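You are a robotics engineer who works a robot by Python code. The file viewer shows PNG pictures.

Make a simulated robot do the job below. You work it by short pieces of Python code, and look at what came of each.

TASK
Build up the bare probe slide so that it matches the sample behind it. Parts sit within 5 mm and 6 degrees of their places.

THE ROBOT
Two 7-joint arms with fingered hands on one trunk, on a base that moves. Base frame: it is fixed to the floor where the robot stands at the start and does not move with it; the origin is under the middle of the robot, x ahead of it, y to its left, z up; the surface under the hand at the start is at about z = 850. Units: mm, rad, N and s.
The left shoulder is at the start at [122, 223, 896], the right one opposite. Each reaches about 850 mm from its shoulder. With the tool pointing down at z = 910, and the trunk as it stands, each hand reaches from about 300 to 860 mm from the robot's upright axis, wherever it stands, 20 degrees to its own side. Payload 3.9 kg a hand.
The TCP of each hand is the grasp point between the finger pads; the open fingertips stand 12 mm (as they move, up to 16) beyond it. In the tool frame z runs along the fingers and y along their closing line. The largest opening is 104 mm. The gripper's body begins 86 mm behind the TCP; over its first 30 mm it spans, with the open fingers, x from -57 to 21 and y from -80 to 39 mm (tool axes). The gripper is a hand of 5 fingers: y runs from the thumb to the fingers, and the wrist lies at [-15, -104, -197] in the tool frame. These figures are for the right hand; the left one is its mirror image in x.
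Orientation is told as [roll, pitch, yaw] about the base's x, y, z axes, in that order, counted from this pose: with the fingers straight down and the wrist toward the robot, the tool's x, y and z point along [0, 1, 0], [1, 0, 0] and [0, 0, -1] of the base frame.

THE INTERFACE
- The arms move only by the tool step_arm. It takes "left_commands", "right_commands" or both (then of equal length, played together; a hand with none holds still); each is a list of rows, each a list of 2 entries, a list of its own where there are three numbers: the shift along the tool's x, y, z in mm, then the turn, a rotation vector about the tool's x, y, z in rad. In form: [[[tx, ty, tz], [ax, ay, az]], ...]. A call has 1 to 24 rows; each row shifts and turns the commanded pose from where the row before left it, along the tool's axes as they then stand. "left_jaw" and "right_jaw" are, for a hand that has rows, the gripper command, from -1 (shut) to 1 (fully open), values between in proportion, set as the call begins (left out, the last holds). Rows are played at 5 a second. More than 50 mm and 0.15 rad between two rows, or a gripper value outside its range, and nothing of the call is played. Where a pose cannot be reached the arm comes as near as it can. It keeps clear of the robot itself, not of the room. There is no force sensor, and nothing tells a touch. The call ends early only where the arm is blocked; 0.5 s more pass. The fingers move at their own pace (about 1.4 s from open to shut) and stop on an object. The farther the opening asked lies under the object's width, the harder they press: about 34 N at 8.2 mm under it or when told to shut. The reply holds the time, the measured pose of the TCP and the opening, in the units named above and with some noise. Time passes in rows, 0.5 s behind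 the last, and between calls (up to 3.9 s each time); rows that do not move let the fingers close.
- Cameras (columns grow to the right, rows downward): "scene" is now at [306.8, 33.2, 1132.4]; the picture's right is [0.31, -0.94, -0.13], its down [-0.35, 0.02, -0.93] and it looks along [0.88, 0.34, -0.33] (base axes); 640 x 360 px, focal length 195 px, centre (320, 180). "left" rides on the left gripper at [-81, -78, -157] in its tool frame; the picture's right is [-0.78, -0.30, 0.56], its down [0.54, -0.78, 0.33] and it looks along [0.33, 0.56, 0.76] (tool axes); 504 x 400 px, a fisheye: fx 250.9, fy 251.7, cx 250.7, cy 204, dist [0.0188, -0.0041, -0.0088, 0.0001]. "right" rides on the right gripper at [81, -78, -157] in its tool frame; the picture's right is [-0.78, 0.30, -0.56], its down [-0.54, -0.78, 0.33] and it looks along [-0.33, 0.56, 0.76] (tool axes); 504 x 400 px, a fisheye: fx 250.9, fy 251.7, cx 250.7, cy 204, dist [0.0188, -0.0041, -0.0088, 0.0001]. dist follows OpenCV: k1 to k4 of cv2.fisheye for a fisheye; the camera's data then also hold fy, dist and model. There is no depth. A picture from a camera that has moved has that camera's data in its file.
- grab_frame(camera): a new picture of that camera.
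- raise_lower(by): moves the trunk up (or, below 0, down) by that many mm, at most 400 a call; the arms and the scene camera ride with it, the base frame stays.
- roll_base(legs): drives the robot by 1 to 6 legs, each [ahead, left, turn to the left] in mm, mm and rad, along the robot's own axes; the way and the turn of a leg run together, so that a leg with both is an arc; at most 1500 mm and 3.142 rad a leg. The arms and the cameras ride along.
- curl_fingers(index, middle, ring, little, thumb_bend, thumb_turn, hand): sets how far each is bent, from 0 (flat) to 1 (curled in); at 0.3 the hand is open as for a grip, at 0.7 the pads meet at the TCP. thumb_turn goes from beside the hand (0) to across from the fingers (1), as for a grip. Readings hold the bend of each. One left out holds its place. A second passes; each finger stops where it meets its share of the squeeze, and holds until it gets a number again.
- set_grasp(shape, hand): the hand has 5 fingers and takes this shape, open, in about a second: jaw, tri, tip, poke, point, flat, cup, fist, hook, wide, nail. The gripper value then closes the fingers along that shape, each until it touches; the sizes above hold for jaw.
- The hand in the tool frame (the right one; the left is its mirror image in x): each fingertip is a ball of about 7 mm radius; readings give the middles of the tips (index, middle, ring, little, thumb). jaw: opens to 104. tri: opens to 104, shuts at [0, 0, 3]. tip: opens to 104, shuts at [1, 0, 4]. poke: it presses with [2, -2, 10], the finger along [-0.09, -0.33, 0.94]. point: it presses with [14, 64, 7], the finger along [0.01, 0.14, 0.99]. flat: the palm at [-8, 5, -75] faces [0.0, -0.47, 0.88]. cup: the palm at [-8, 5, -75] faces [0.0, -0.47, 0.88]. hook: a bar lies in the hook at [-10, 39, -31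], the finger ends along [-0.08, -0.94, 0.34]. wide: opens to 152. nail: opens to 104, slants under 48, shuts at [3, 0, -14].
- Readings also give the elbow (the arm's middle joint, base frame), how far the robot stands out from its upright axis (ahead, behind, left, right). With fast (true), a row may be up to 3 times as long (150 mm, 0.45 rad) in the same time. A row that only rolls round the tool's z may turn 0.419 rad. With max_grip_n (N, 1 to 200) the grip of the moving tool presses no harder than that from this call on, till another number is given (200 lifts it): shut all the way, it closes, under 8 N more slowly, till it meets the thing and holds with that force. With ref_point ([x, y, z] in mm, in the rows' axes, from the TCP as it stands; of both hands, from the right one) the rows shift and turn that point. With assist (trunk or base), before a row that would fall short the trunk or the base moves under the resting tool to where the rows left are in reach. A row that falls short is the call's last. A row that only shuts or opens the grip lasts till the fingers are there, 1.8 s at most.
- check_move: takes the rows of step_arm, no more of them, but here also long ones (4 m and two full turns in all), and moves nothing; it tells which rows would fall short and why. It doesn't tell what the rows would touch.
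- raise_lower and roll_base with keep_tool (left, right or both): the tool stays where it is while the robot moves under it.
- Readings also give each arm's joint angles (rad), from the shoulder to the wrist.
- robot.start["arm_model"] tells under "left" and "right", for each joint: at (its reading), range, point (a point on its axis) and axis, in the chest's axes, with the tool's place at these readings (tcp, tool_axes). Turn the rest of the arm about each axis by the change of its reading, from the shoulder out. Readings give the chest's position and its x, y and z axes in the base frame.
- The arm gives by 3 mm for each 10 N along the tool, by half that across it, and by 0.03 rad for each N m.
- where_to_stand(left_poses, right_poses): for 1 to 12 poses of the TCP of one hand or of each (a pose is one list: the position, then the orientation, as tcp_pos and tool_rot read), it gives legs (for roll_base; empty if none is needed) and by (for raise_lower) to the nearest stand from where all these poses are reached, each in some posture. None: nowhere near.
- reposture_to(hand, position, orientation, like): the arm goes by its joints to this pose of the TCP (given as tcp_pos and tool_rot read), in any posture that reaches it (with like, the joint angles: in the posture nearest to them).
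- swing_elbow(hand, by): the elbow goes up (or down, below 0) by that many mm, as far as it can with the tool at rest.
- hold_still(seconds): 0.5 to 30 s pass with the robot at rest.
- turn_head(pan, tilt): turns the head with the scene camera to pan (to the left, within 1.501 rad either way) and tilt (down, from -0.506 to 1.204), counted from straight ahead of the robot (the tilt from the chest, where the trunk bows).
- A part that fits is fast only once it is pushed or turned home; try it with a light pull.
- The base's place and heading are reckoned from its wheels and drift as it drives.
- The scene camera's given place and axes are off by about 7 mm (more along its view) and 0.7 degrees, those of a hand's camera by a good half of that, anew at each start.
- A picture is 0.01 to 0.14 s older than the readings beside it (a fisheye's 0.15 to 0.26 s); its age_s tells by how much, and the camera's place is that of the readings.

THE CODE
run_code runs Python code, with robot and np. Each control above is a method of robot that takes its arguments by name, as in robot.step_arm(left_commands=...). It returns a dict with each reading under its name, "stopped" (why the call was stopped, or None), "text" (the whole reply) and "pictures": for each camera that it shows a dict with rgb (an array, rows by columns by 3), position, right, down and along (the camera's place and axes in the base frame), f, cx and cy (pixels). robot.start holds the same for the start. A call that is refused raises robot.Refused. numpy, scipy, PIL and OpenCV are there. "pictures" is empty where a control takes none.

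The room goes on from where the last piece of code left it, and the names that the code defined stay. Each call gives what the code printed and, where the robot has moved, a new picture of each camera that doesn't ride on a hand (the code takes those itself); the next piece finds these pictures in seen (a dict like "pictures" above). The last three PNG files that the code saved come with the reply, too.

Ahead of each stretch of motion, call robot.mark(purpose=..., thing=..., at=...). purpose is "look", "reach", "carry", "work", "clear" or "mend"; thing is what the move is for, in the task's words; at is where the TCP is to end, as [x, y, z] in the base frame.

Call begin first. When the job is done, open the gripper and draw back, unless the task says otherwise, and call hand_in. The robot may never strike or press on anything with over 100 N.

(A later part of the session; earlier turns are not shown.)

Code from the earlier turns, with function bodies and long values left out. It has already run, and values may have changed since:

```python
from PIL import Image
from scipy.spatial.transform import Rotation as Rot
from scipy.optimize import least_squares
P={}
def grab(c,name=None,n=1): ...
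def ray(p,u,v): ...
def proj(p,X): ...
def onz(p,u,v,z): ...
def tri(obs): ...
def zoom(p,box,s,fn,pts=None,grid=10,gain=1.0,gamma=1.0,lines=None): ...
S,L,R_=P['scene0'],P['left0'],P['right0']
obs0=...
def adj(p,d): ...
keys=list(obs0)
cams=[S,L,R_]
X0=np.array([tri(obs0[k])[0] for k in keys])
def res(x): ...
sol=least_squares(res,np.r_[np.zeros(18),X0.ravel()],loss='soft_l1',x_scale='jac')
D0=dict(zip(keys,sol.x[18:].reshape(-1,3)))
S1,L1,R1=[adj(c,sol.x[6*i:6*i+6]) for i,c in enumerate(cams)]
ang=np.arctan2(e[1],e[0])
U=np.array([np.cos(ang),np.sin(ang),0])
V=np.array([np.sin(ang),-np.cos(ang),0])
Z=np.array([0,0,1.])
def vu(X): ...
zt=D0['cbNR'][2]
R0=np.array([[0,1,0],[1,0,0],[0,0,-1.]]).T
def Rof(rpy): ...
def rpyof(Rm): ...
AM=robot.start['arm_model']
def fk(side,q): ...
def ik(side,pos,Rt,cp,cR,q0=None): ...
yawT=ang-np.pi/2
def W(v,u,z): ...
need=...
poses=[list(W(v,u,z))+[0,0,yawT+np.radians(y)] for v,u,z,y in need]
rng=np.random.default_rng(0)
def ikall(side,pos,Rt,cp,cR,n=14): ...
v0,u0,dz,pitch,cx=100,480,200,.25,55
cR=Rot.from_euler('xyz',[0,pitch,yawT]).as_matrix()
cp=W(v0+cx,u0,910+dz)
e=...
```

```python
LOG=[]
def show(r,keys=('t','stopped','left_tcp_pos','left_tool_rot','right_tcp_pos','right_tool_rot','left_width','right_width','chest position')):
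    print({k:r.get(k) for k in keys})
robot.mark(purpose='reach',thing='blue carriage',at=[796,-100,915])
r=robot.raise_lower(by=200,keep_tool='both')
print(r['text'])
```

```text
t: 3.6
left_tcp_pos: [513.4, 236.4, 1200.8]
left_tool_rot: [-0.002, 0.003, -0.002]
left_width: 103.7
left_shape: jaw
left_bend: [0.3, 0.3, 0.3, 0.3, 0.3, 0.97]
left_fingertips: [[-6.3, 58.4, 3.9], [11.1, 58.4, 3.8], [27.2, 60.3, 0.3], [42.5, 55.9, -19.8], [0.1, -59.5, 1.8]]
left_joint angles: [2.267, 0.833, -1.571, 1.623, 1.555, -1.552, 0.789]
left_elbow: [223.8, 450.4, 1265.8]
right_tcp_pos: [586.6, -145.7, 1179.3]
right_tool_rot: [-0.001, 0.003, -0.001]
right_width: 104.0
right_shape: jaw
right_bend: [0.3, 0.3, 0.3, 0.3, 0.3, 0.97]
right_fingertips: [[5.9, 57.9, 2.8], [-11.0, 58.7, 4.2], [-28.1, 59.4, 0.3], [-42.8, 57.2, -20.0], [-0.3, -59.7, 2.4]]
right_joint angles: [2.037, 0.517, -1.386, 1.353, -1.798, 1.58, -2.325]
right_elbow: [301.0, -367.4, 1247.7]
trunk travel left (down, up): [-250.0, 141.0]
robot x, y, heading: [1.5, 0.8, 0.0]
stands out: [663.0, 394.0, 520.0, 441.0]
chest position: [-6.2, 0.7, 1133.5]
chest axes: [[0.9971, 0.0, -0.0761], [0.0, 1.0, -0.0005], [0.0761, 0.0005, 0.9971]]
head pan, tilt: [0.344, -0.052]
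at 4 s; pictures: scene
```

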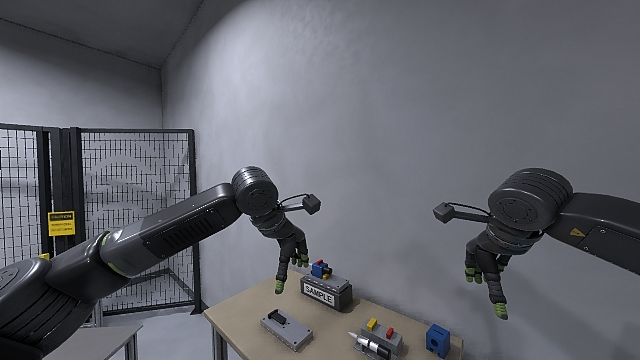

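```python
cRr=np.array(r['chest axes']).T; cpr=np.array(r['chest position'])
qf=[1.7,0.58,-1.13,0.9,1.84,-1.55,-1.29]; qp=[2.16,-0.04,-1.74,1.89,1.24,-1.52,1.96]
needR=[(779,193,915,79,qf),(779,193,1000,79,qf),(538,590,935,0,qp),(538,655,1000,0,qp),(638,305,907,0,qp),(698,310,990,0,qp)]
needL=[(697,371,922,0),(697,371,990,0),(538,619,907,0)]
for v0,u0 in [(130,460),(160,460),(160,500),(190,480),(190,520)]:
    Rz=Rot.from_euler('z',yawT).as_matrix(); cR=Rz@cRr; cp=W(v0-6,u0,1133.5)
    out=[ik('right',W(v,u,z),Rof([0,0,yawT+np.radians(y)]),cp,cR,q) for v,u,z,y,q in needR]
    outl=[ik('left',W(v,u,z),Rof([0,0,yawT+np.radians(y)]),cp,cR,r['left_joint angles']) for v,u,z,y in needL]
    print(v0,u0,[(float(round(o[1],1)),float(round(o[2],2))) for o in out+outl])
    if (v0,u0)==(160,460):
        for o in out+outl: print('   ',o[0],vu(o[3]))
im=Image.fromarray(P['left0']['rgb']).resize((1008,800)); 
zoom(P['left0'],(230,240,504,400),4,'a.png',gamma=.7,grid=20)
zoom(P['right0'],(0,220,280,400),4,'b.png',gamma=.7,grid=20)
```

```text
130 460 [(0.2, 0.15), (2.2, 0.1), (0.0, 0.32), (0.0, 0.14), (0.0, 0.53), (0.0, 0.67), (0.0, 0.43), (0.0, 0.42), (0.0, 0.16)]
160 460 [(0.0, 0.52), (0.0, 0.42), (0.0, 0.29), (0.0, 0.13), (0.0, 0.41), (0.0, 0.65), (0.0, 0.45), (0.0, 0.45), (0.0, 0.05)]
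    [ 1.45  0.57 -1.11  0.74  1.81 -1.49 -1.26] [ 472.32   74.26 1085.12]
    [ 1.63  0.56 -1.19  0.7   1.89 -1.58 -1.2 ] [ 477.57   77.18 1134.45]
    [ 1.91 -0.11 -1.77  1.83  1.17 -1.52  1.98] [ 503.55  291.4  1212.96]
    [ 2.06 -0.28 -1.69  1.56  1.35 -1.52  1.86] [ 475.07  345.06 1253.13]
    [ 1.55  0.83 -1.55  2.1   0.87 -1.38  1.33] [ 424.66    7.3  1109.68]
    [ 1.78  0.73 -1.56  1.85  1.11 -1.36  1.17] [ 444.98   31.9  1164.8 ]
    [ 1.68  0.05 -1.65  1.44  0.97 -1.4   1.47] [ 518.61  679.11 1140.57]
    [ 1.85  0.05 -1.66  1.43  1.15 -1.41  1.43] [ 511.91  677.95 1197.1 ]
    [ 1.61  0.94 -1.65  2.46  0.83 -1.5   1.57] [ 400.62  934.7  1122.26]
160 500 [(0.0, 0.46), (0.0, 0.36), (0.0, 0.41), (0.0, 0.24), (0.0, 0.4), (0.0, 0.65), (0.0, 0.33), (0.0, 0.32), (0.0, 0.09)]
190 480 [(0.0, 0.55), (0.0, 0.45), (0.0, 0.31), (0.0, 0.16), (0.0, 0.29), (0.0, 0.53), (0.0, 0.41), (0.0, 0.4), (6.4, 0.0)]
190 520 [(0.0, 0.5), (0.0, 0.4), (0.0, 0.42), (0.0, 0.27), (0.0, 0.28), (0.0, 0.52), (0.0, 0.28), (0.0, 0.28), (0.0, 0.02)]
at 4 s; pictures: a.png, b.png
```

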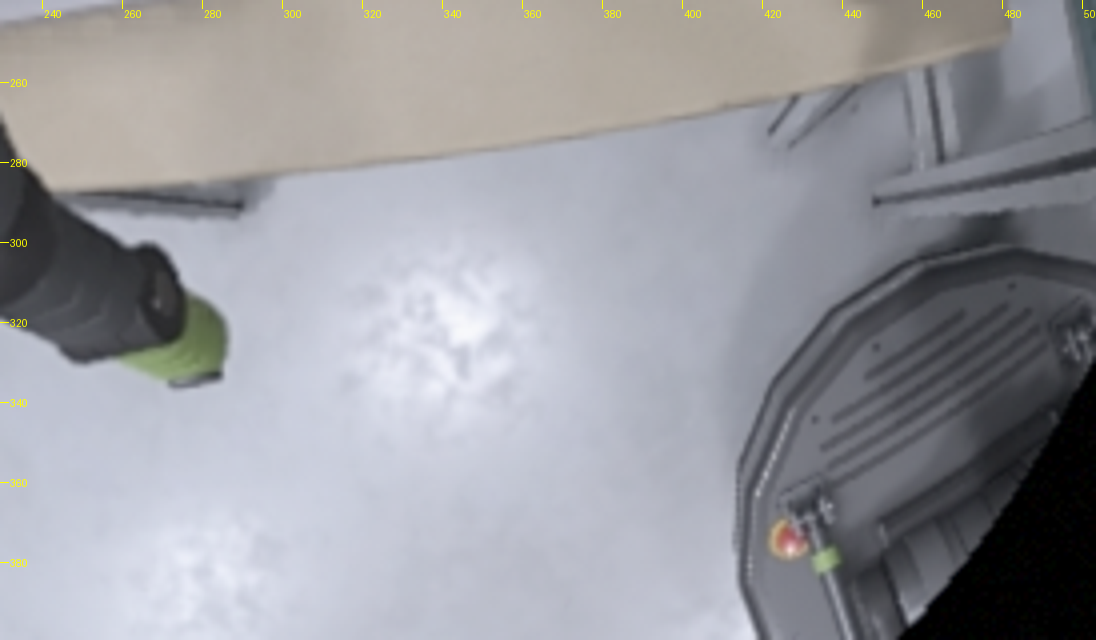

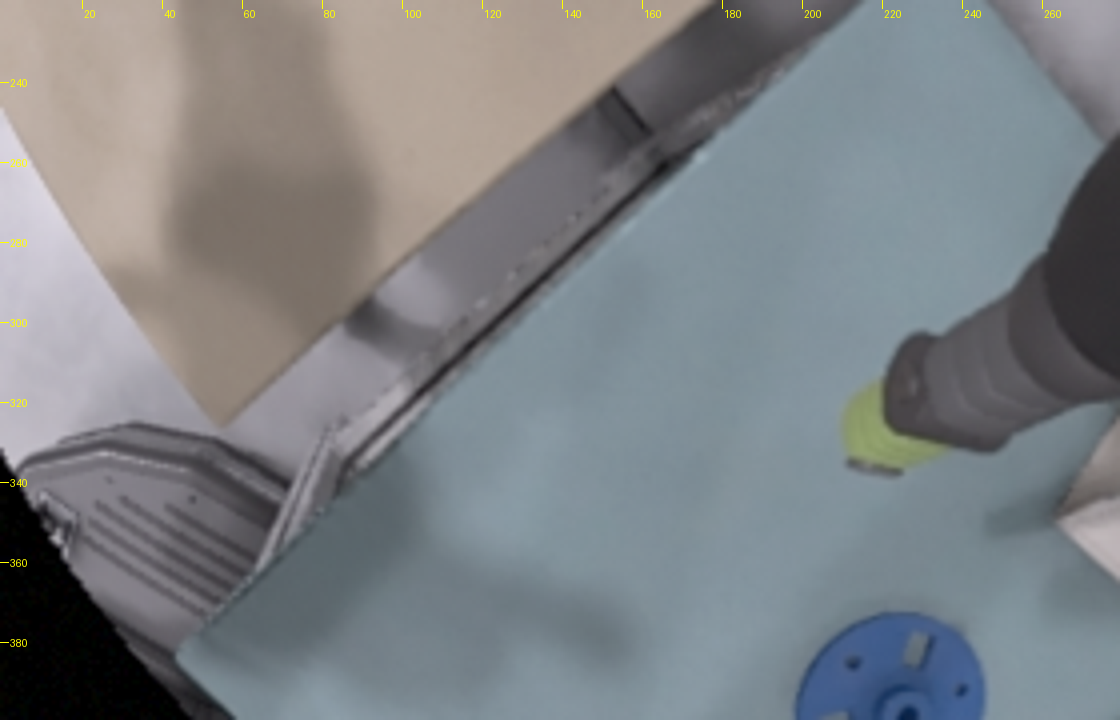

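```python
print('blue leg foot',vu(onz(L1,448,290,0)),'tan leg foot R',vu(onz(L1,424,274,0)),'tan leg foot L',vu(onz(L1,290,291,0)))
print('blue corner',vu(onz(R1,44,383,850)))
print('base front',tri([(L1,457,304),(R1,33,325)]))
for v0,u0,h in [(110,460,10),(120,470,10),(130,480,8),(130,500,10),(120,450,5),(110,480,15),(140,500,12)]:
    Rz=Rot.from_euler('z',yawT+np.radians(h)).as_matrix(); cR=Rz@cRr; cp=W(v0-6,u0,1133.5)
    out=[ik('right',W(v,u,z),Rof([0,0,yawT+np.radians(y)]),cp,cR,q) for v,u,z,y,q in needR]
    outl=[ik('left',W(v,u,z),Rof([0,0,yawT+np.radians(y)]),cp,cR,r['left_joint angles']) for v,u,z,y in needL]
    print(v0,u0,h,[(float(round(o[1],1)),float(round(o[2],2))) for o in out+outl])
```

```text
blue leg foot [335.58  62.21   0.  ] tan leg foot R [439.02 178.73   0.  ] tan leg foot L [443.12 930.16   0.  ]
blue corner [295.51  77.49 850.  ]
base front (array([351.43,  45.45, 693.88]), array([9.32, 9.32]))
110 460 10 [(0.0, 0.48), (0.0, 0.38), (0.0, 0.49), (0.0, 0.32), (0.0, 0.45), (0.0, 0.63), (0.0, 0.15), (0.0, 0.14), (0.0, 0.37)]
120 470 10 [(0.0, 0.49), (0.0, 0.39), (0.0, 0.49), (0.0, 0.34), (0.0, 0.41), (0.0, 0.63), (0.0, 0.13), (0.0, 0.13), (0.0, 0.34)]
130 480 8 [(0.0, 0.49), (0.0, 0.38), (0.0, 0.49), (0.0, 0.33), (0.0, 0.4), (0.0, 0.63), (0.0, 0.17), (0.0, 0.16), (0.0, 0.28)]
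130 500 10 [(0.0, 0.47), (0.0, 0.37), (0.0, 0.49), (0.0, 0.42), (0.0, 0.36), (0.0, 0.61), (0.0, 0.05), (0.0, 0.04), (0.0, 0.33)]
120 450 5 [(0.0, 0.46), (0.0, 0.37), (0.0, 0.38), (0.0, 0.2), (0.0, 0.49), (0.0, 0.65), (0.0, 0.32), (0.0, 0.32), (0.0, 0.26)]
110 480 15 [(0.0, 0.49), (0.0, 0.38), (0.0, 0.48), (0.0, 0.47), (0.0, 0.37), (0.0, 0.61), (9.0, 0.0), (9.9, 0.0), (0.0, 0.46)]
140 500 12 [(0.0, 0.5), (0.0, 0.4), (0.0, 0.45), (0.0, 0.44), (0.0, 0.3), (0.0, 0.54), (0.0, 0.02), (0.0, 0.01), (0.0, 0.32)]
at 4 s; pictures: none, as the robot has not moved
```

```python
tgt=np.array([495.,-286,1100]); rp=[0,0,np.radians(53)]
q,e,mg,el=ik('right',tgt,Rof(rp),cpr,cRr,[1.7,0.8,-1.3,1.6,1.5,-1.3,-0.3]); print(q,e,mg,el)
qa=np.array(r['right_joint angles'])
for s in np.linspace(0,1,9):
    p_,R__,pts=fk('right',qa+(q-qa)*s); X=cRr@p_+cpr; print(round(s,2),X,vu(X))
print('sheet',vu(onz(R1,265,350,850)),vu(onz(R1,340,320,950)))
```

```text
[ 1.8   1.07 -1.25  1.58  1.89 -1.42 -0.35] 0.0017847855895695285 0.5892317441098902 [ 201.58 -500.95 1163.3 ]
0.0 [ 583.73 -146.15 1181.4 ] [ 597.22   73.67 1181.4 ]
0.12 [ 553.63  -46.9  1213.76] [ 533.43  155.45 1213.76]
0.25 [ 531.24   -6.41 1314.55] [ 497.96  185.17 1314.55]
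0.38 [ 552.67  -50.2  1422.54] [ 533.71  152.02 1422.54]
0.5 [ 614.41 -153.65 1464.72] [ 628.55   77.71 1464.72]
0.62 [ 675.03 -259.2  1408.61] [ 723.09    1.04 1408.61]
0.75 [ 684.78 -316.25 1284.24] [ 752.71  -48.68 1284.24]
0.88 [ 619.52 -314.26 1161.11] [ 691.1   -70.31 1161.11]
1.0 [ 494.99 -285.98 1100.  ] [ 564.74  -88.72 1100.  ]
sheet [ 668.62 -217.99  850.  ] [ 819.3  -293.47  950.  ]
at 4 s; pictures: none, as the robot has not moved
```

```python
grab('left','left1',4); grab('right','right1',4); grab('scene','scene1',2)
try:
    r=robot.reposture_to(hand='right',position=[float(a) for a in tgt],orientation=[float(a) for a in rp],like=[float(a) for a in q])
    print(r['text'])
except robot.Refused as e: print('refused',e)
```

```text
t: 9.9
left_tcp_pos: [512.6, 236.3, 1202.1]
left_tool_rot: [-0.002, 0.001, -0.002]
left_width: 103.7
left_shape: jaw
left_bend: [0.3, 0.3, 0.3, 0.3, 0.3, 0.97]
left_fingertips: [[-6.3, 58.4, 3.9], [11.1, 58.4, 3.8], [27.2, 60.3, 0.3], [42.5, 55.9, -19.8], [0.1, -59.5, 1.8]]
left_joint angles: [2.271, 0.831, -1.571, 1.62, 1.557, -1.553, 0.787]
left_elbow: [221.2, 450.6, 1267.6]
right_tcp_pos: [493.8, -285.8, 1101.2]
right_tool_rot: [0.0, 0.004, 0.925]
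right_width: 103.7
right_shape: jaw
right_bend: [0.3, 0.3, 0.3, 0.3, 0.3, 0.97]
right_fingertips: [[5.9, 57.9, 2.8], [-11.0, 58.7, 4.2], [-28.1, 59.4, 0.3], [-42.8, 57.2, -20.0], [-0.3, -59.7, 2.4]]
right_joint angles: [1.751, 1.061, -1.173, 1.587, 1.859, -1.452, -0.33]
right_elbow: [207.3, -501.5, 1156.9]
trunk travel left (down, up): [-250.0, 141.0]
robot x, y, heading: [1.5, 0.8, 0.0]
stands out: [590.0, 394.0, 519.0, 572.0]
chest position: [-6.7, 0.1, 1132.5]
chest axes: [[0.9971, 0.0, -0.0763], [0.0, 1.0, 0.0004], [0.0763, -0.0004, 0.9971]]
head pan, tilt: [0.344, -0.052]
at 10 s; pictures: scene
```

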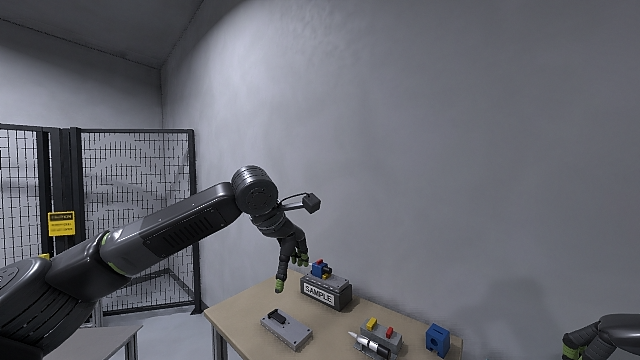

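```python
grab('right','right2',4)
h1=yawT+np.radians(7)
d=(W(-5,220,0)-np.array([1.5,.8,0]))[:2]
def rot2(a): return np.array([[np.cos(a),-np.sin(a)],[np.sin(a),np.cos(a)]])
l1=rot2(-h1/2)@d/np.sinc(h1/2/np.pi)
l2=rot2(-h1)@(W(115,455,0)-W(-5,220,0))[:2]
print(l1,h1,l2)
r=robot.roll_base(legs=[[float(l1[0]),float(l1[1]),float(h1)],[float(l2[0]),float(l2[1]),0.]])
print(r['text'])
if not r['stopped']:
    robot.mark(purpose='look',thing='probe slide and its parts',at=r['right_tcp_pos'])
    r=robot.turn_head(pan=-0.1,tilt=0.7); show(r)
    for c in ['scene','left','right']: grab(c,c+'3',5)
    for c,n in (('left3','a'),('right3','b'),('right2','c')): zoom(P[c],(0,0,504,400),2,n+'.png',grid=50)
```

```text
[ 47.27 214.2 ] -0.2458932126885502 [147.74 218.62]
t: 13.7
left_tcp_pos: [819.6, 474.8, 1204.5]
left_tool_rot: [-0.002, 0.0, -0.25]
left_width: 103.7
left_shape: jaw
left_bend: [0.3, 0.3, 0.3, 0.3, 0.3, 0.97]
left_fingertips: [[-6.3, 58.4, 3.9], [11.1, 58.4, 3.8], [27.2, 60.3, 0.3], [42.5, 55.9, -19.8], [0.1, -59.5, 1.8]]
left_joint angles: [2.271, 0.831, -1.571, 1.62, 1.557, -1.553, 0.787]
left_elbow: [589.9, 758.4, 1269.4]
right_tcp_pos: [674.9, -25.5, 1101.1]
right_tool_rot: [0.001, 0.003, 0.677]
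right_width: 103.7
right_shape: jaw
right_bend: [0.3, 0.3, 0.3, 0.3, 0.3, 0.97]
right_fingertips: [[5.9, 57.9, 2.8], [-11.0, 58.7, 4.2], [-28.1, 59.4, 0.3], [-42.8, 57.2, -20.0], [-0.3, -59.7, 2.4]]
right_joint angles: [1.749, 1.063, -1.173, 1.588, 1.859, -1.45, -0.33]
right_elbow: [339.3, -163.0, 1157.4]
trunk travel left (down, up): [-248.0, 143.0]
robot x, y, heading: [263.8, 370.9, -0.246]
stands out: [589.0, 394.0, 518.0, 573.0]
chest position: [258.3, 372.5, 1132.6]
chest axes: [[0.9667, -0.2444, -0.0763], [0.2451, 0.9695, 0.0005], [0.0738, -0.0192, 0.9971]]
head pan, tilt: [0.344, -0.052]
{'t': 15.2, 'stopped': None, 'left_tcp_pos': [819.9, 474.8, 1204.4], 'left_tool_rot': [-0.002, 0.0, -0.25], 'right_tcp_pos': [675.1, -25.6, 1101.1], 'right_tool_rot': [0.001, 0.003, 0.677], 'left_width': 103.7, 'right_width': 103.7, 'chest position': [258.3, 372.5, 1132.6]}
at 15 s; pictures: scene, a.png, b.png, c.png
```

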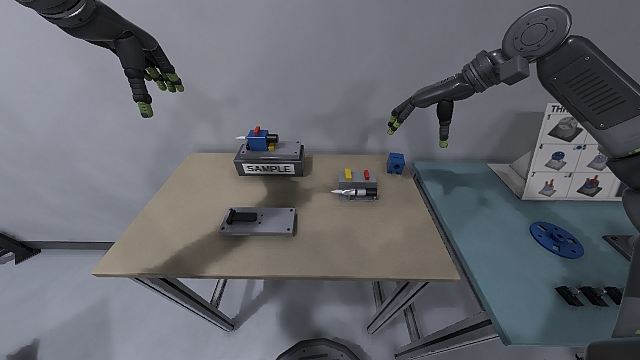

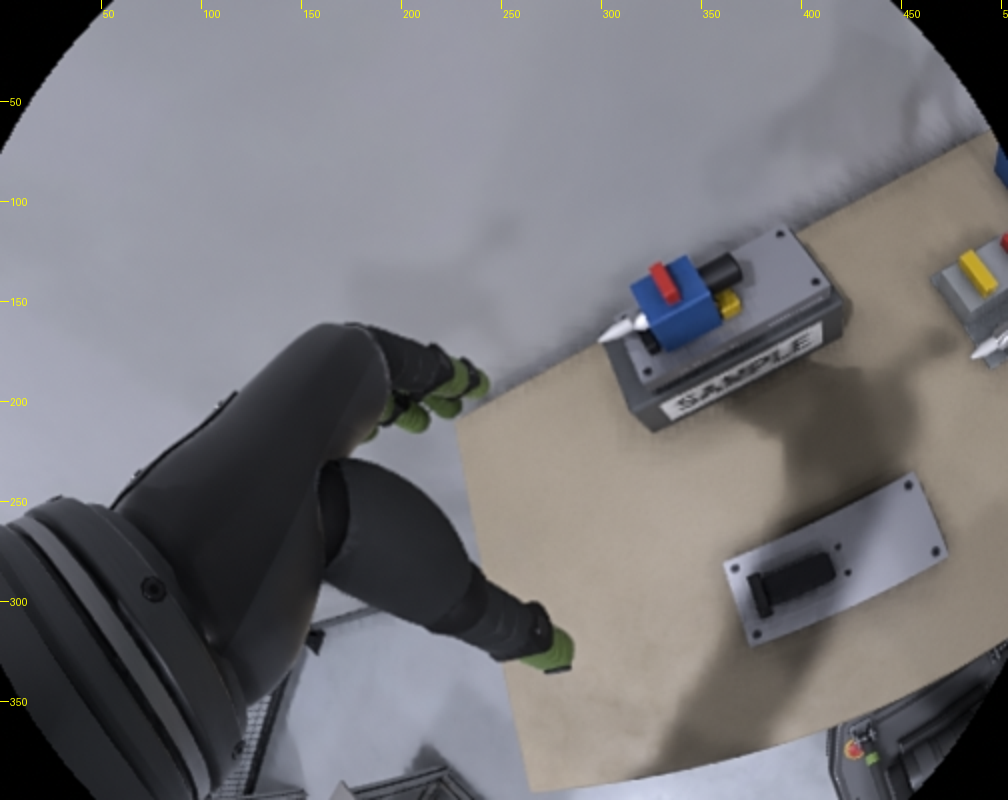

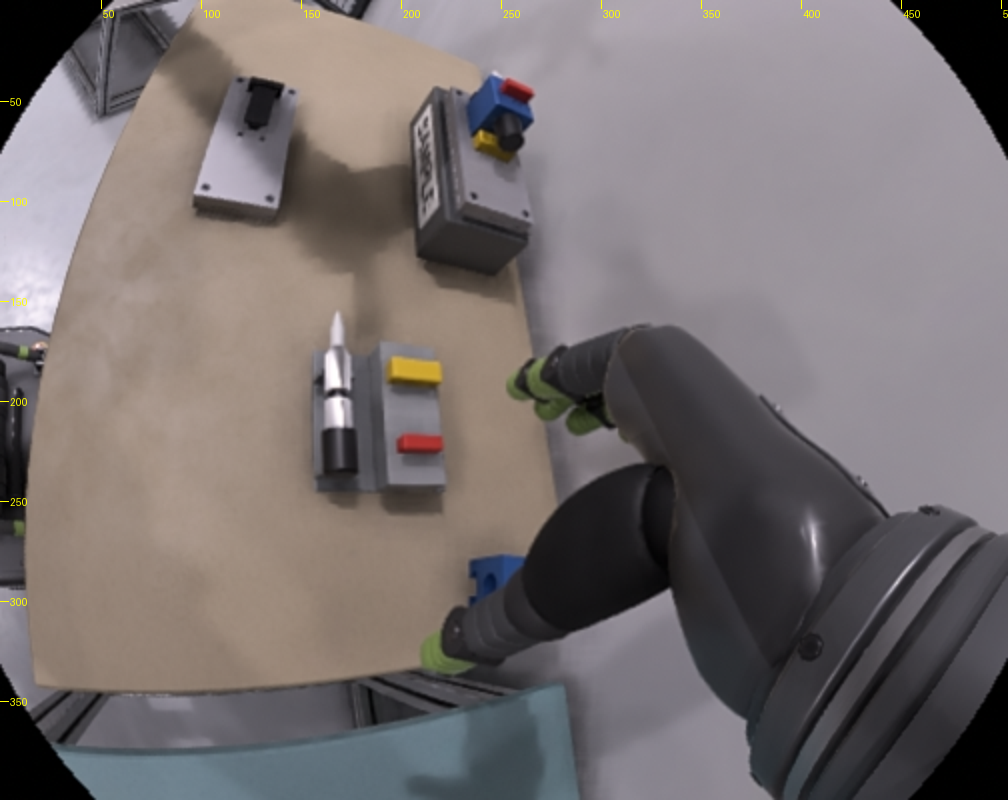

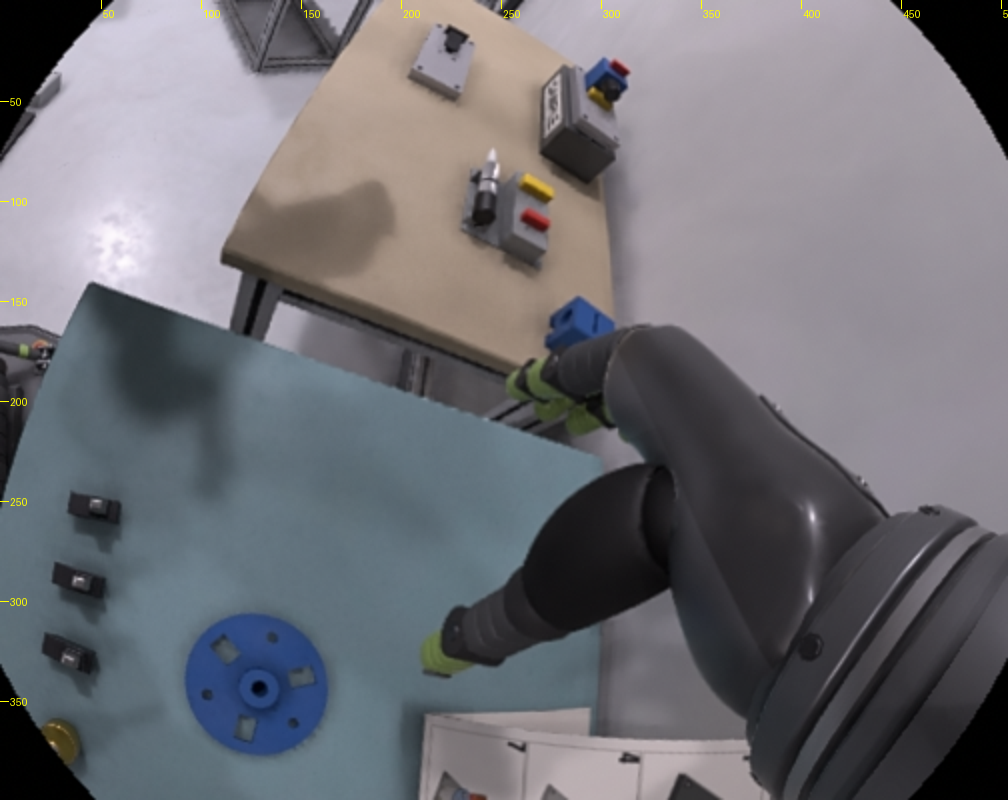

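```python
zoom(P['left3'],(290,105,430,220),9,'a.png',gamma=.7)
zoom(P['left3'],(355,230,480,330),10,'b.png',gamma=.6)
zoom(P['right3'],(145,148,235,255),11,'c.png',gamma=.8)
```

```text
at 15 s; pictures: a.png, b.png, c.png
```

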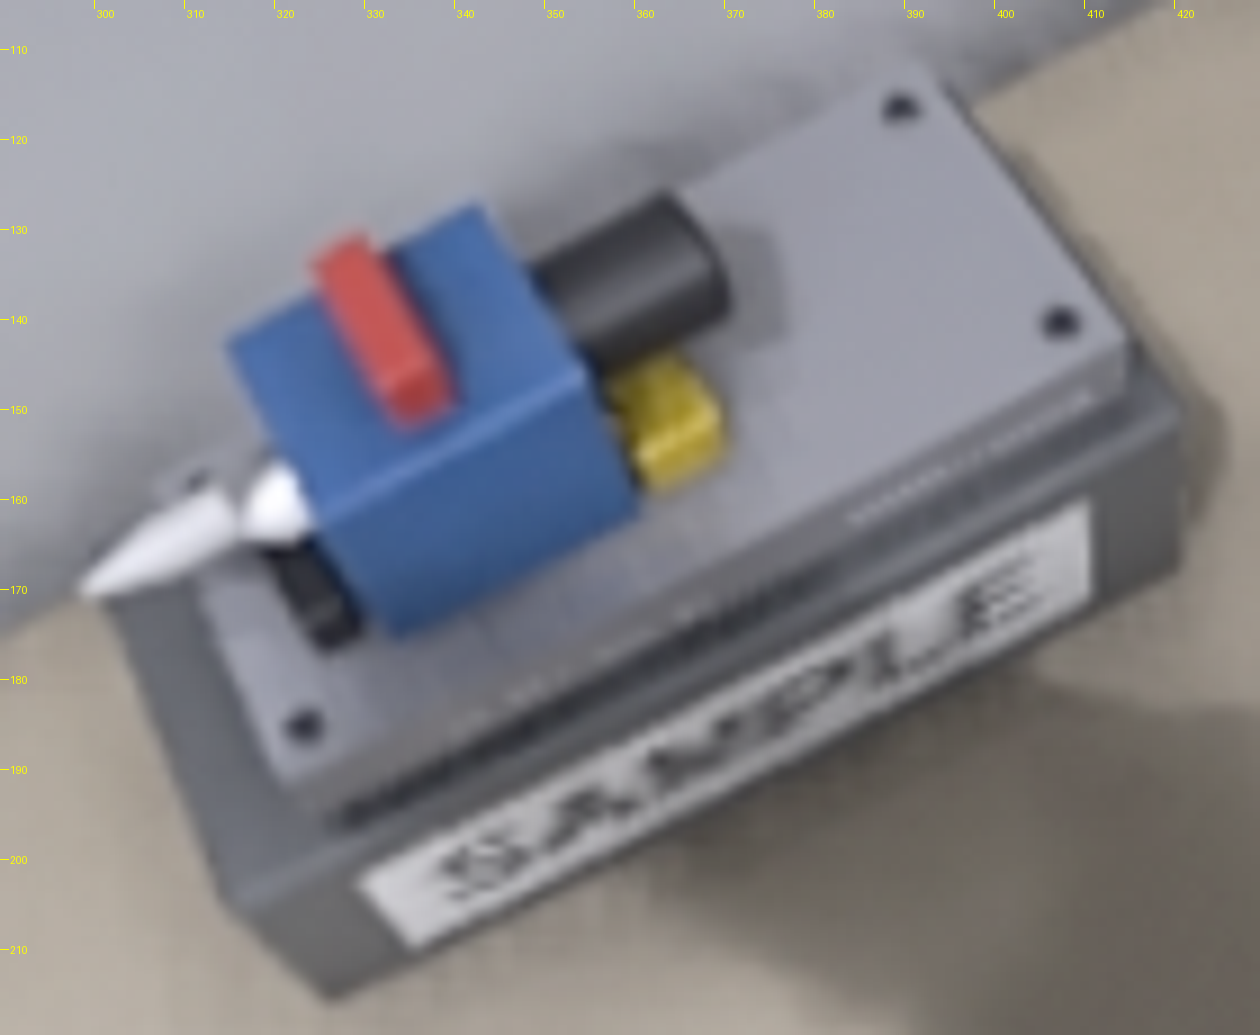

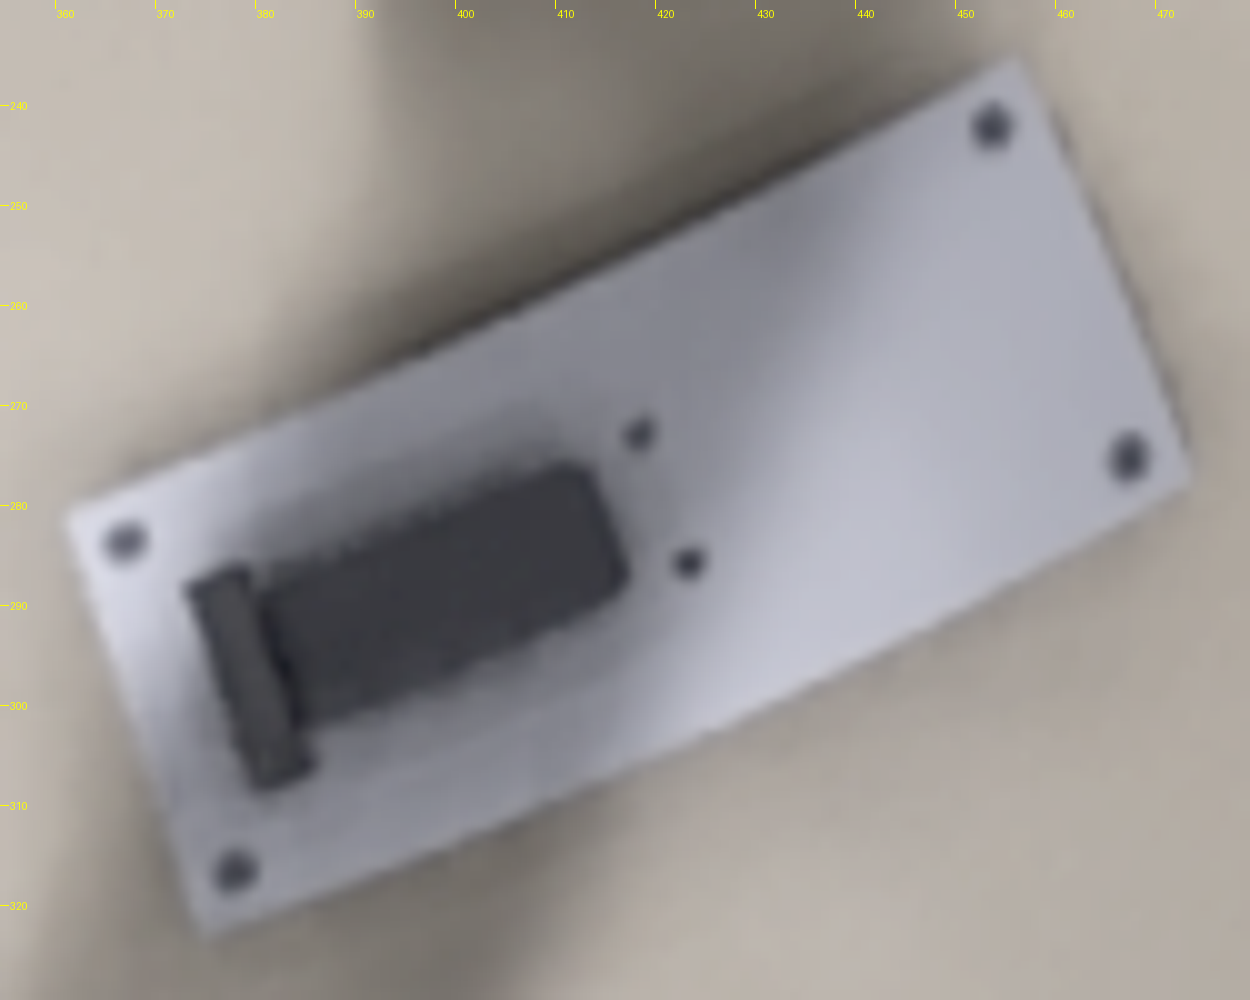

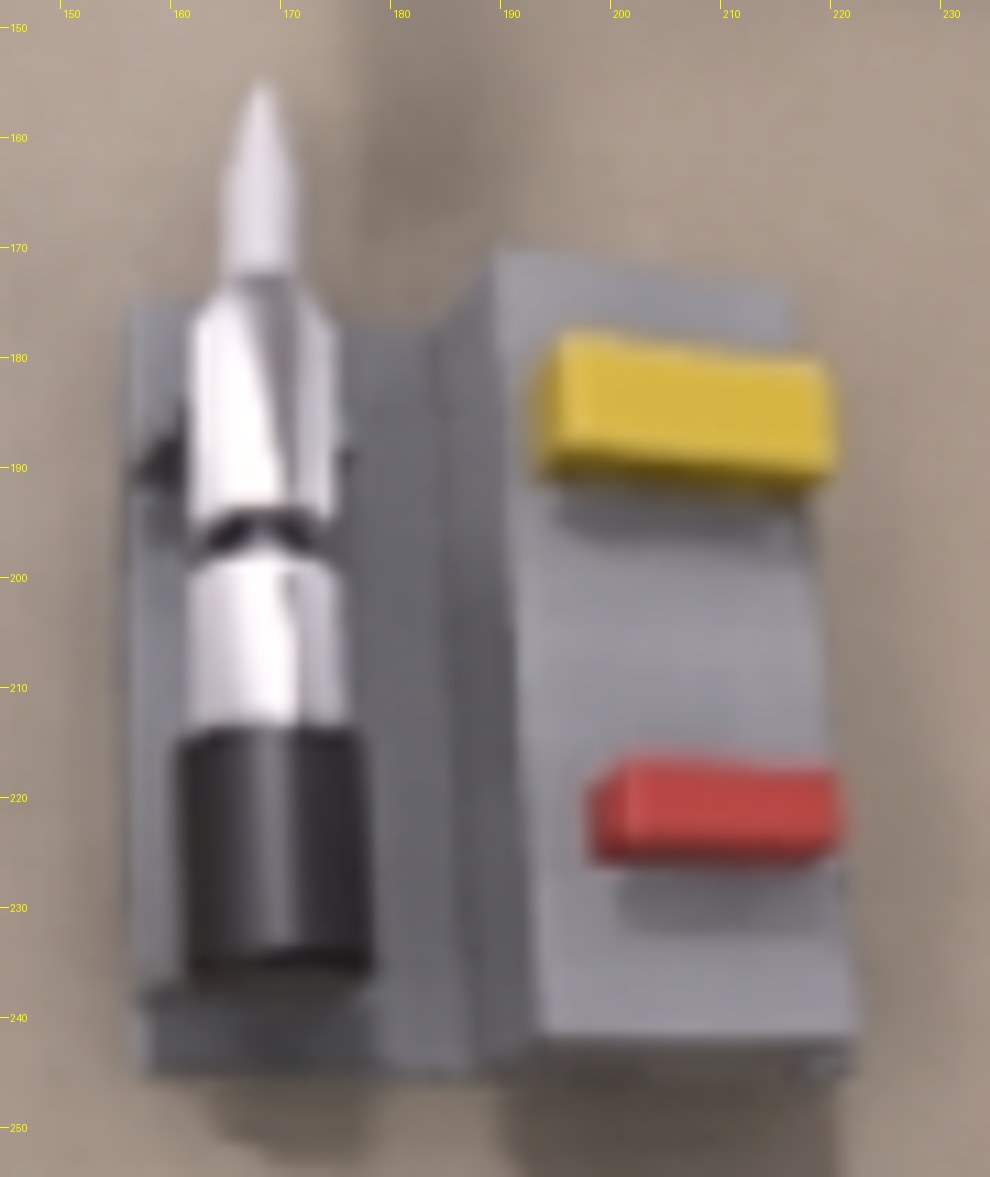

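```python
rs=[robot.grab_frame(camera='right') for i in range(8)]
print(np.std([x['right_tcp_pos'] for x in rs],0),np.std([x['right_tool_rot'] for x in rs],0)*1000,np.std([x['pictures']['right']['position'] for x in rs],0),np.std([x['pictures']['right']['along'] for x in rs],0)*1000,[x['t'] for x in rs])
print(np.std([x['pictures']['right']['rgb'].astype(float) for x in rs],0).mean())
def gray(p): return p['rgb'].astype(float).mean(2)
def blob(p,u,v,w=4):
    g=gray(p); x0,y0=int(round(u)),int(round(v))
    if x0<w or y0<w or x0>=g.shape[1]-w or y0>=g.shape[0]-w: return None
    yy,xx=np.mgrid[y0-w:y0+w+1,x0-w:x0+w+1]; z=g[yy,xx]; wt=np.exp(-((xx-u)**2+(yy-v)**2)/(2*(w*.7)**2))
    def f(a):
        dx=xx-a[0];dy=yy-a[1]
        return (wt*(a[2]+a[7]*dx+a[8]*dy-a[3]*np.exp(-((a[4]*dx+a[5]*dy)**2+(a[6]*dy)**2)/2)-z)).ravel()
    s=least_squares(f,[u,v,np.median(z),np.median(z)-z.min(),.7,0,.7,0,0],loss='soft_l1',f_scale=4)
    return s.x[0],s.x[1],s.x[3]
zoom(P['right3'],(85,25,280,145),7,'a.png',gamma=.7)
zoom(P['right2'],(195,5,325,185),6,'b.png',gamma=.7)
zoom(P['scene3'],(210,115,420,245),7,'c.png',gamma=.7)
```

```text
Traceback (most recent call last):
  File "code15", line 3, in <module>
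    print(np.std([x['right_tcp_pos'] for x in rs],0),np.std([x['right_tool_rot'] for x in rs],0)*1000,np.std([x['pictures']['right']['position'] for x in rs],0),np.std([x['pictures']['right']['along'] for x in rs],0)*1000,[x['t'] for x in rs])
                  ~^^^^^^^^^^^^^^^^^
KeyError: 'right_tcp_pos'
at 15 s; pictures: none, as the robot has not moved
```

```python
print(rs[0].keys())
print(np.std([x['pictures']['right']['position'] for x in rs],0),np.std([x['pictures']['right']['along'] for x in rs],0)*1000)
print(np.std([x['pictures']['right']['rgb'].astype(float) for x in rs],0).mean())
def gray(p): return p['rgb'].astype(float).mean(2)
def blob(p,u,v,w=4):
    g=gray(p); x0,y0=int(round(u)),int(round(v))
    if x0<w or y0<w or x0>=g.shape[1]-w or y0>=g.shape[0]-w: return None
    yy,xx=np.mgrid[y0-w:y0+w+1,x0-w:x0+w+1]; z=g[yy,xx]; wt=np.exp(-((xx-u)**2+(yy-v)**2)/(2*(w*.7)**2))
    def f(a):
        dx=xx-a[0];dy=yy-a[1]
        return (wt*(a[2]+a[7]*dx+a[8]*dy-a[3]*np.exp(-((a[4]*dx+a[5]*dy)**2+(a[6]*dy)**2)/2)-z)).ravel()
    s=least_squares(f,[u,v,np.median(z),np.median(z)-z.min(),.7,0,.7,0,0],loss='soft_l1',f_scale=4)
    return s.x[0],s.x[1],s.x[3]
zoom(P['right3'],(85,25,280,145),7,'a.png',gamma=.7)
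zoom(P['right2'],(195,5,325,185),6,'b.png',gamma=.7)
zoom(P['scene3'],(210,115,420,245),7,'c.png',gamma=.7)
p=P['right3']; Rt=Rof(r['right_tool_rot']); print(Rt.T@(p['position']-r['right_tcp_pos']),np.round(Rt.T@np.stack([p['right'],p['down'],p['along']],1),4).tolist())
p=P['left3']; Rt=Rof(r['left_tool_rot']); print(Rt.T@(p['position']-r['left_tcp_pos']),np.round(Rt.T@np.stack([p['right'],p['down'],p['along']],1),4).tolist())
```

```text
dict_keys(['stopped', 'text', 'taken', 'pictures'])
[0. 0. 0.] [0. 0. 0.]
5.257111538675783
[  80.98  -78.04 -155.39] [[-0.7773, -0.533, -0.3342], [0.2933, -0.777, 0.5572], [-0.5567, 0.335, 0.7602]]
[ -82.32  -78.66 -154.84] [[-0.7772, 0.5337, 0.3334], [-0.2943, -0.7766, 0.557], [0.5563, 0.3348, 0.7606]]
at 15 s; pictures: a.png, b.png, c.png
```

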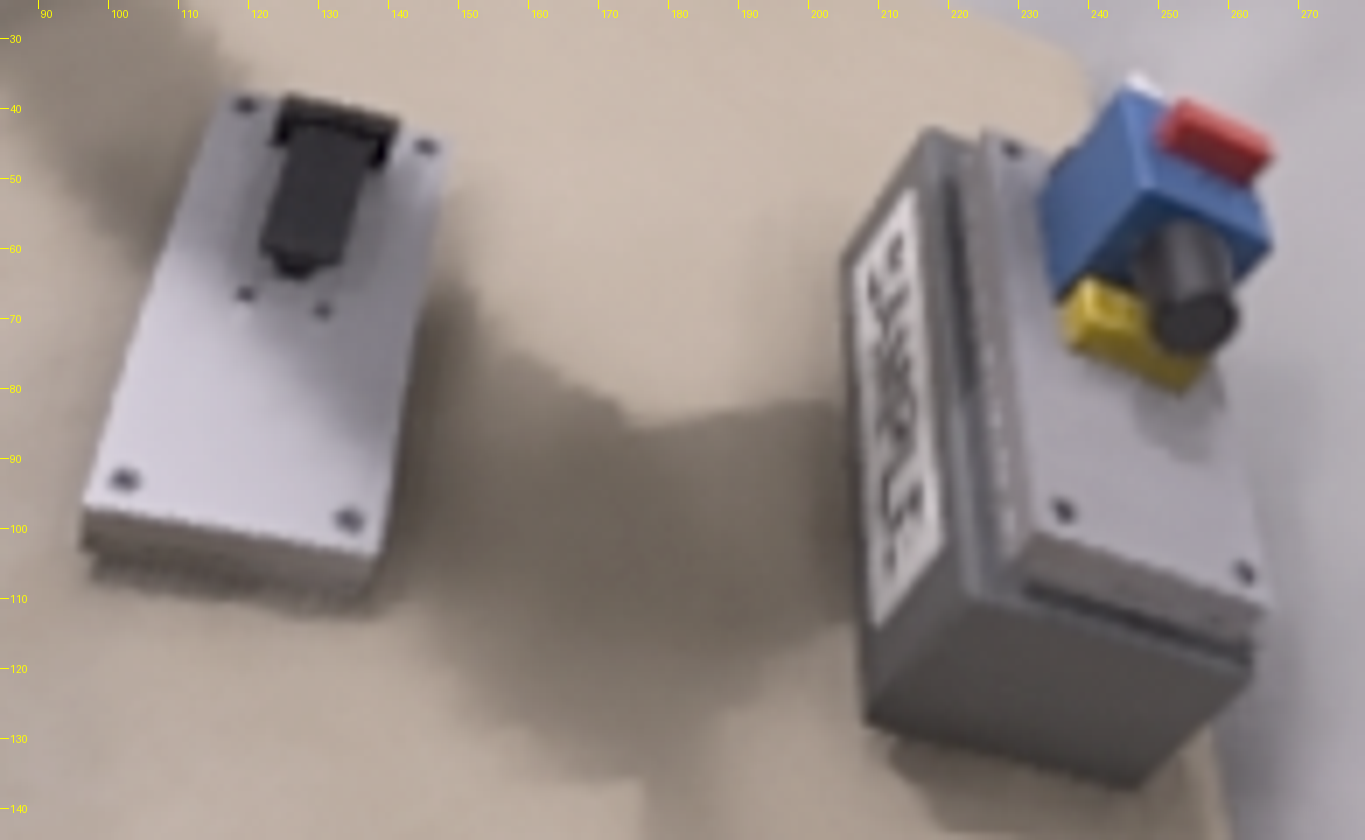

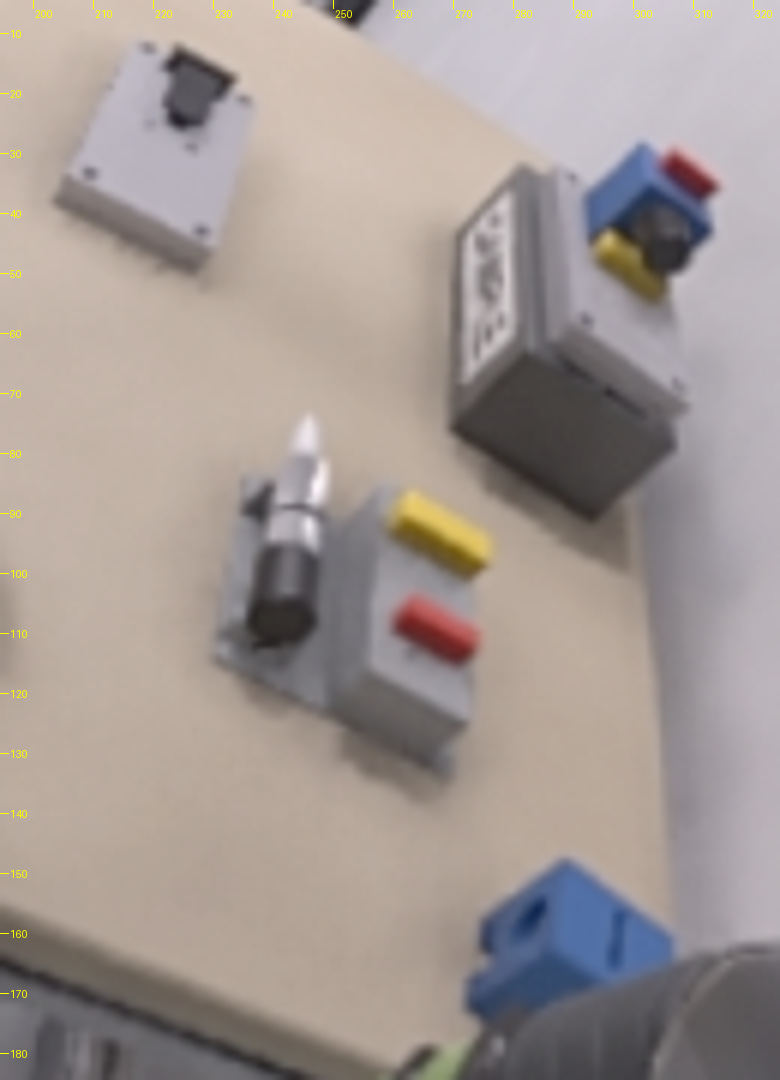

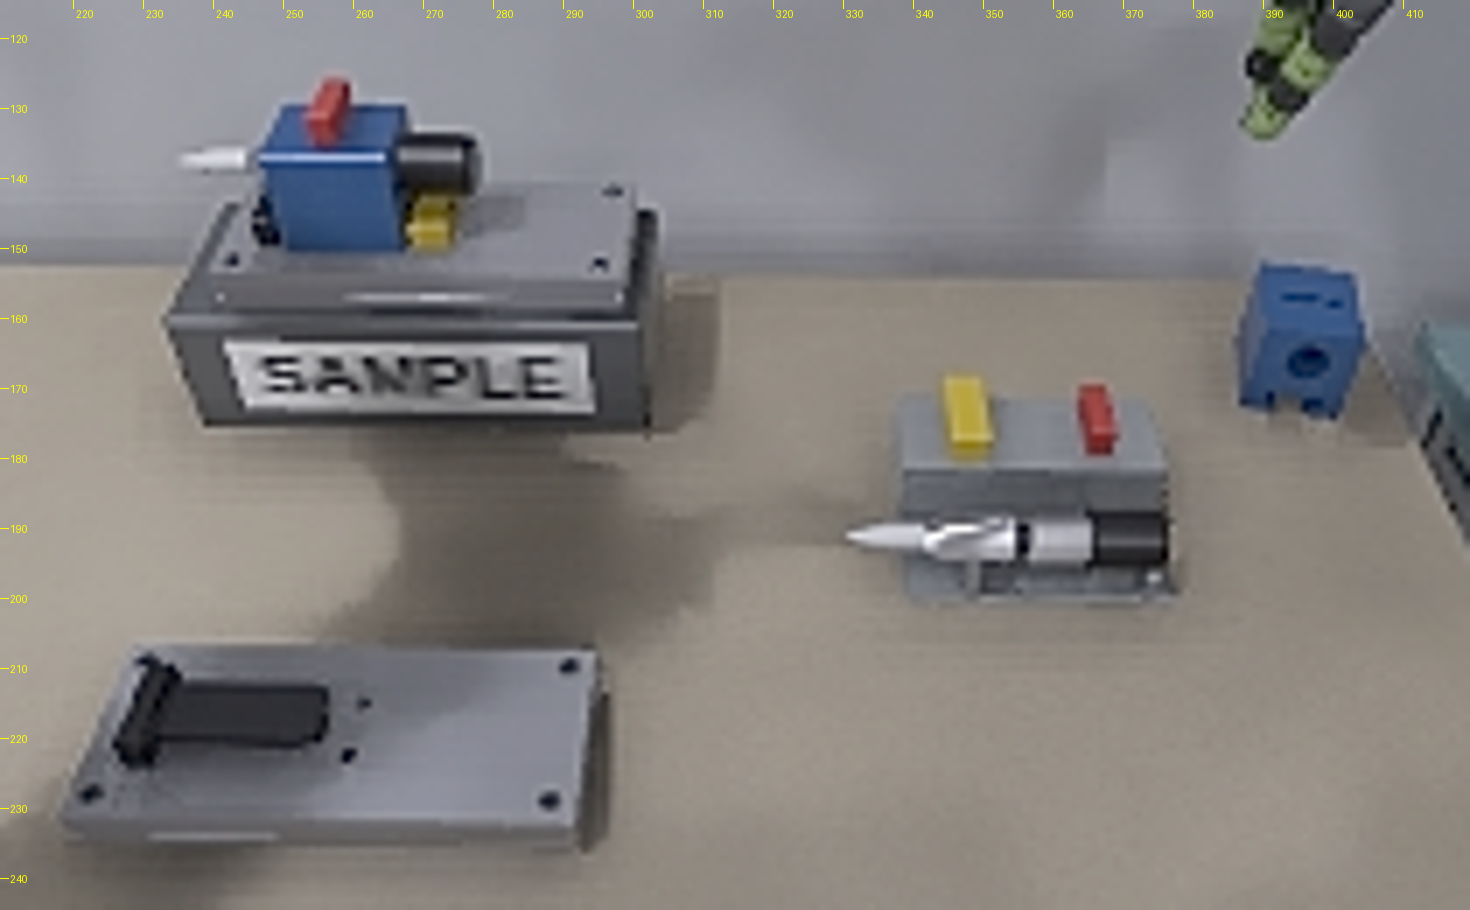

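```python
for k in P: print(k,P[k]['position'],np.round(P[k]['along'],4).tolist())
print(seen['scene']['position'])
def fkw(r,side):
    cR=np.array(r['chest axes']).T; p_,R__,_=fk(side,r[side+'_joint angles']); return cR@p_+r['chest position'],rpyof(cR@R__)
for rr in (robot.start,r):
    for s in ('left','right'): print(s,fkw(rr,s)[0],np.round(fkw(rr,s)[1],4).tolist(),rr[s+'_tcp_pos'],rr[s+'_tool_rot'])
```

```text
scene0 [ 306.8   33.2 1132.4] [0.8826, 0.3357, -0.329]
left0 [ 433.6  154.3 1359.3] [0.5568, 0.3313, -0.7617]
right0 [ 508.8  -64.  1339. ] [0.5549, -0.3355, -0.7613]
left1 [ 435.4  155.3 1359.3] [0.5561, 0.3307, -0.7626]
right1 [ 509.9  -63.8 1337.6] [0.5529, -0.3363, -0.7623]
scene1 [ 126.6   33.3 1414.5] [0.9417, 0.3359, -0.0189]
right2 [ 384.9 -298.3 1256.7] [0.5986, 0.2412, -0.7639]
scene3 [ 379.3  333.9 1339.8] [0.6712, -0.2469, -0.699]
left3 [ 723.4  414.8 1359.4] [0.6218, 0.1838, -0.7613]
right3 [ 564.   -11.2 1256.8] [0.6414, 0.0877, -0.7622]
[ 379.3  333.9 1339.8]
left [ 509.63  236.4  1204.48] [-0.0012, -0.0053, -0.002] [514.1, 237.1, 1202.7] [-0.002, -0.002, -0.001]
right [ 583.19 -145.98 1182.75] [0.0006, -0.0025, -0.0009] [586.6, -145.4, 1180.4] [-0.001, 0.001, -0.001]
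left [ 816.72  473.72 1204.38] [-0.0, -0.0036, -0.2511] [819.9, 474.8, 1204.4] [-0.002, 0.0, -0.25]
right [ 671.62  -27.24 1101.14] [-0.0002, -0.0005, 0.6758] [675.1, -25.6, 1101.1] [0.001, 0.003, 0.677]
at 15 s; pictures: none, as the robot has not moved
```

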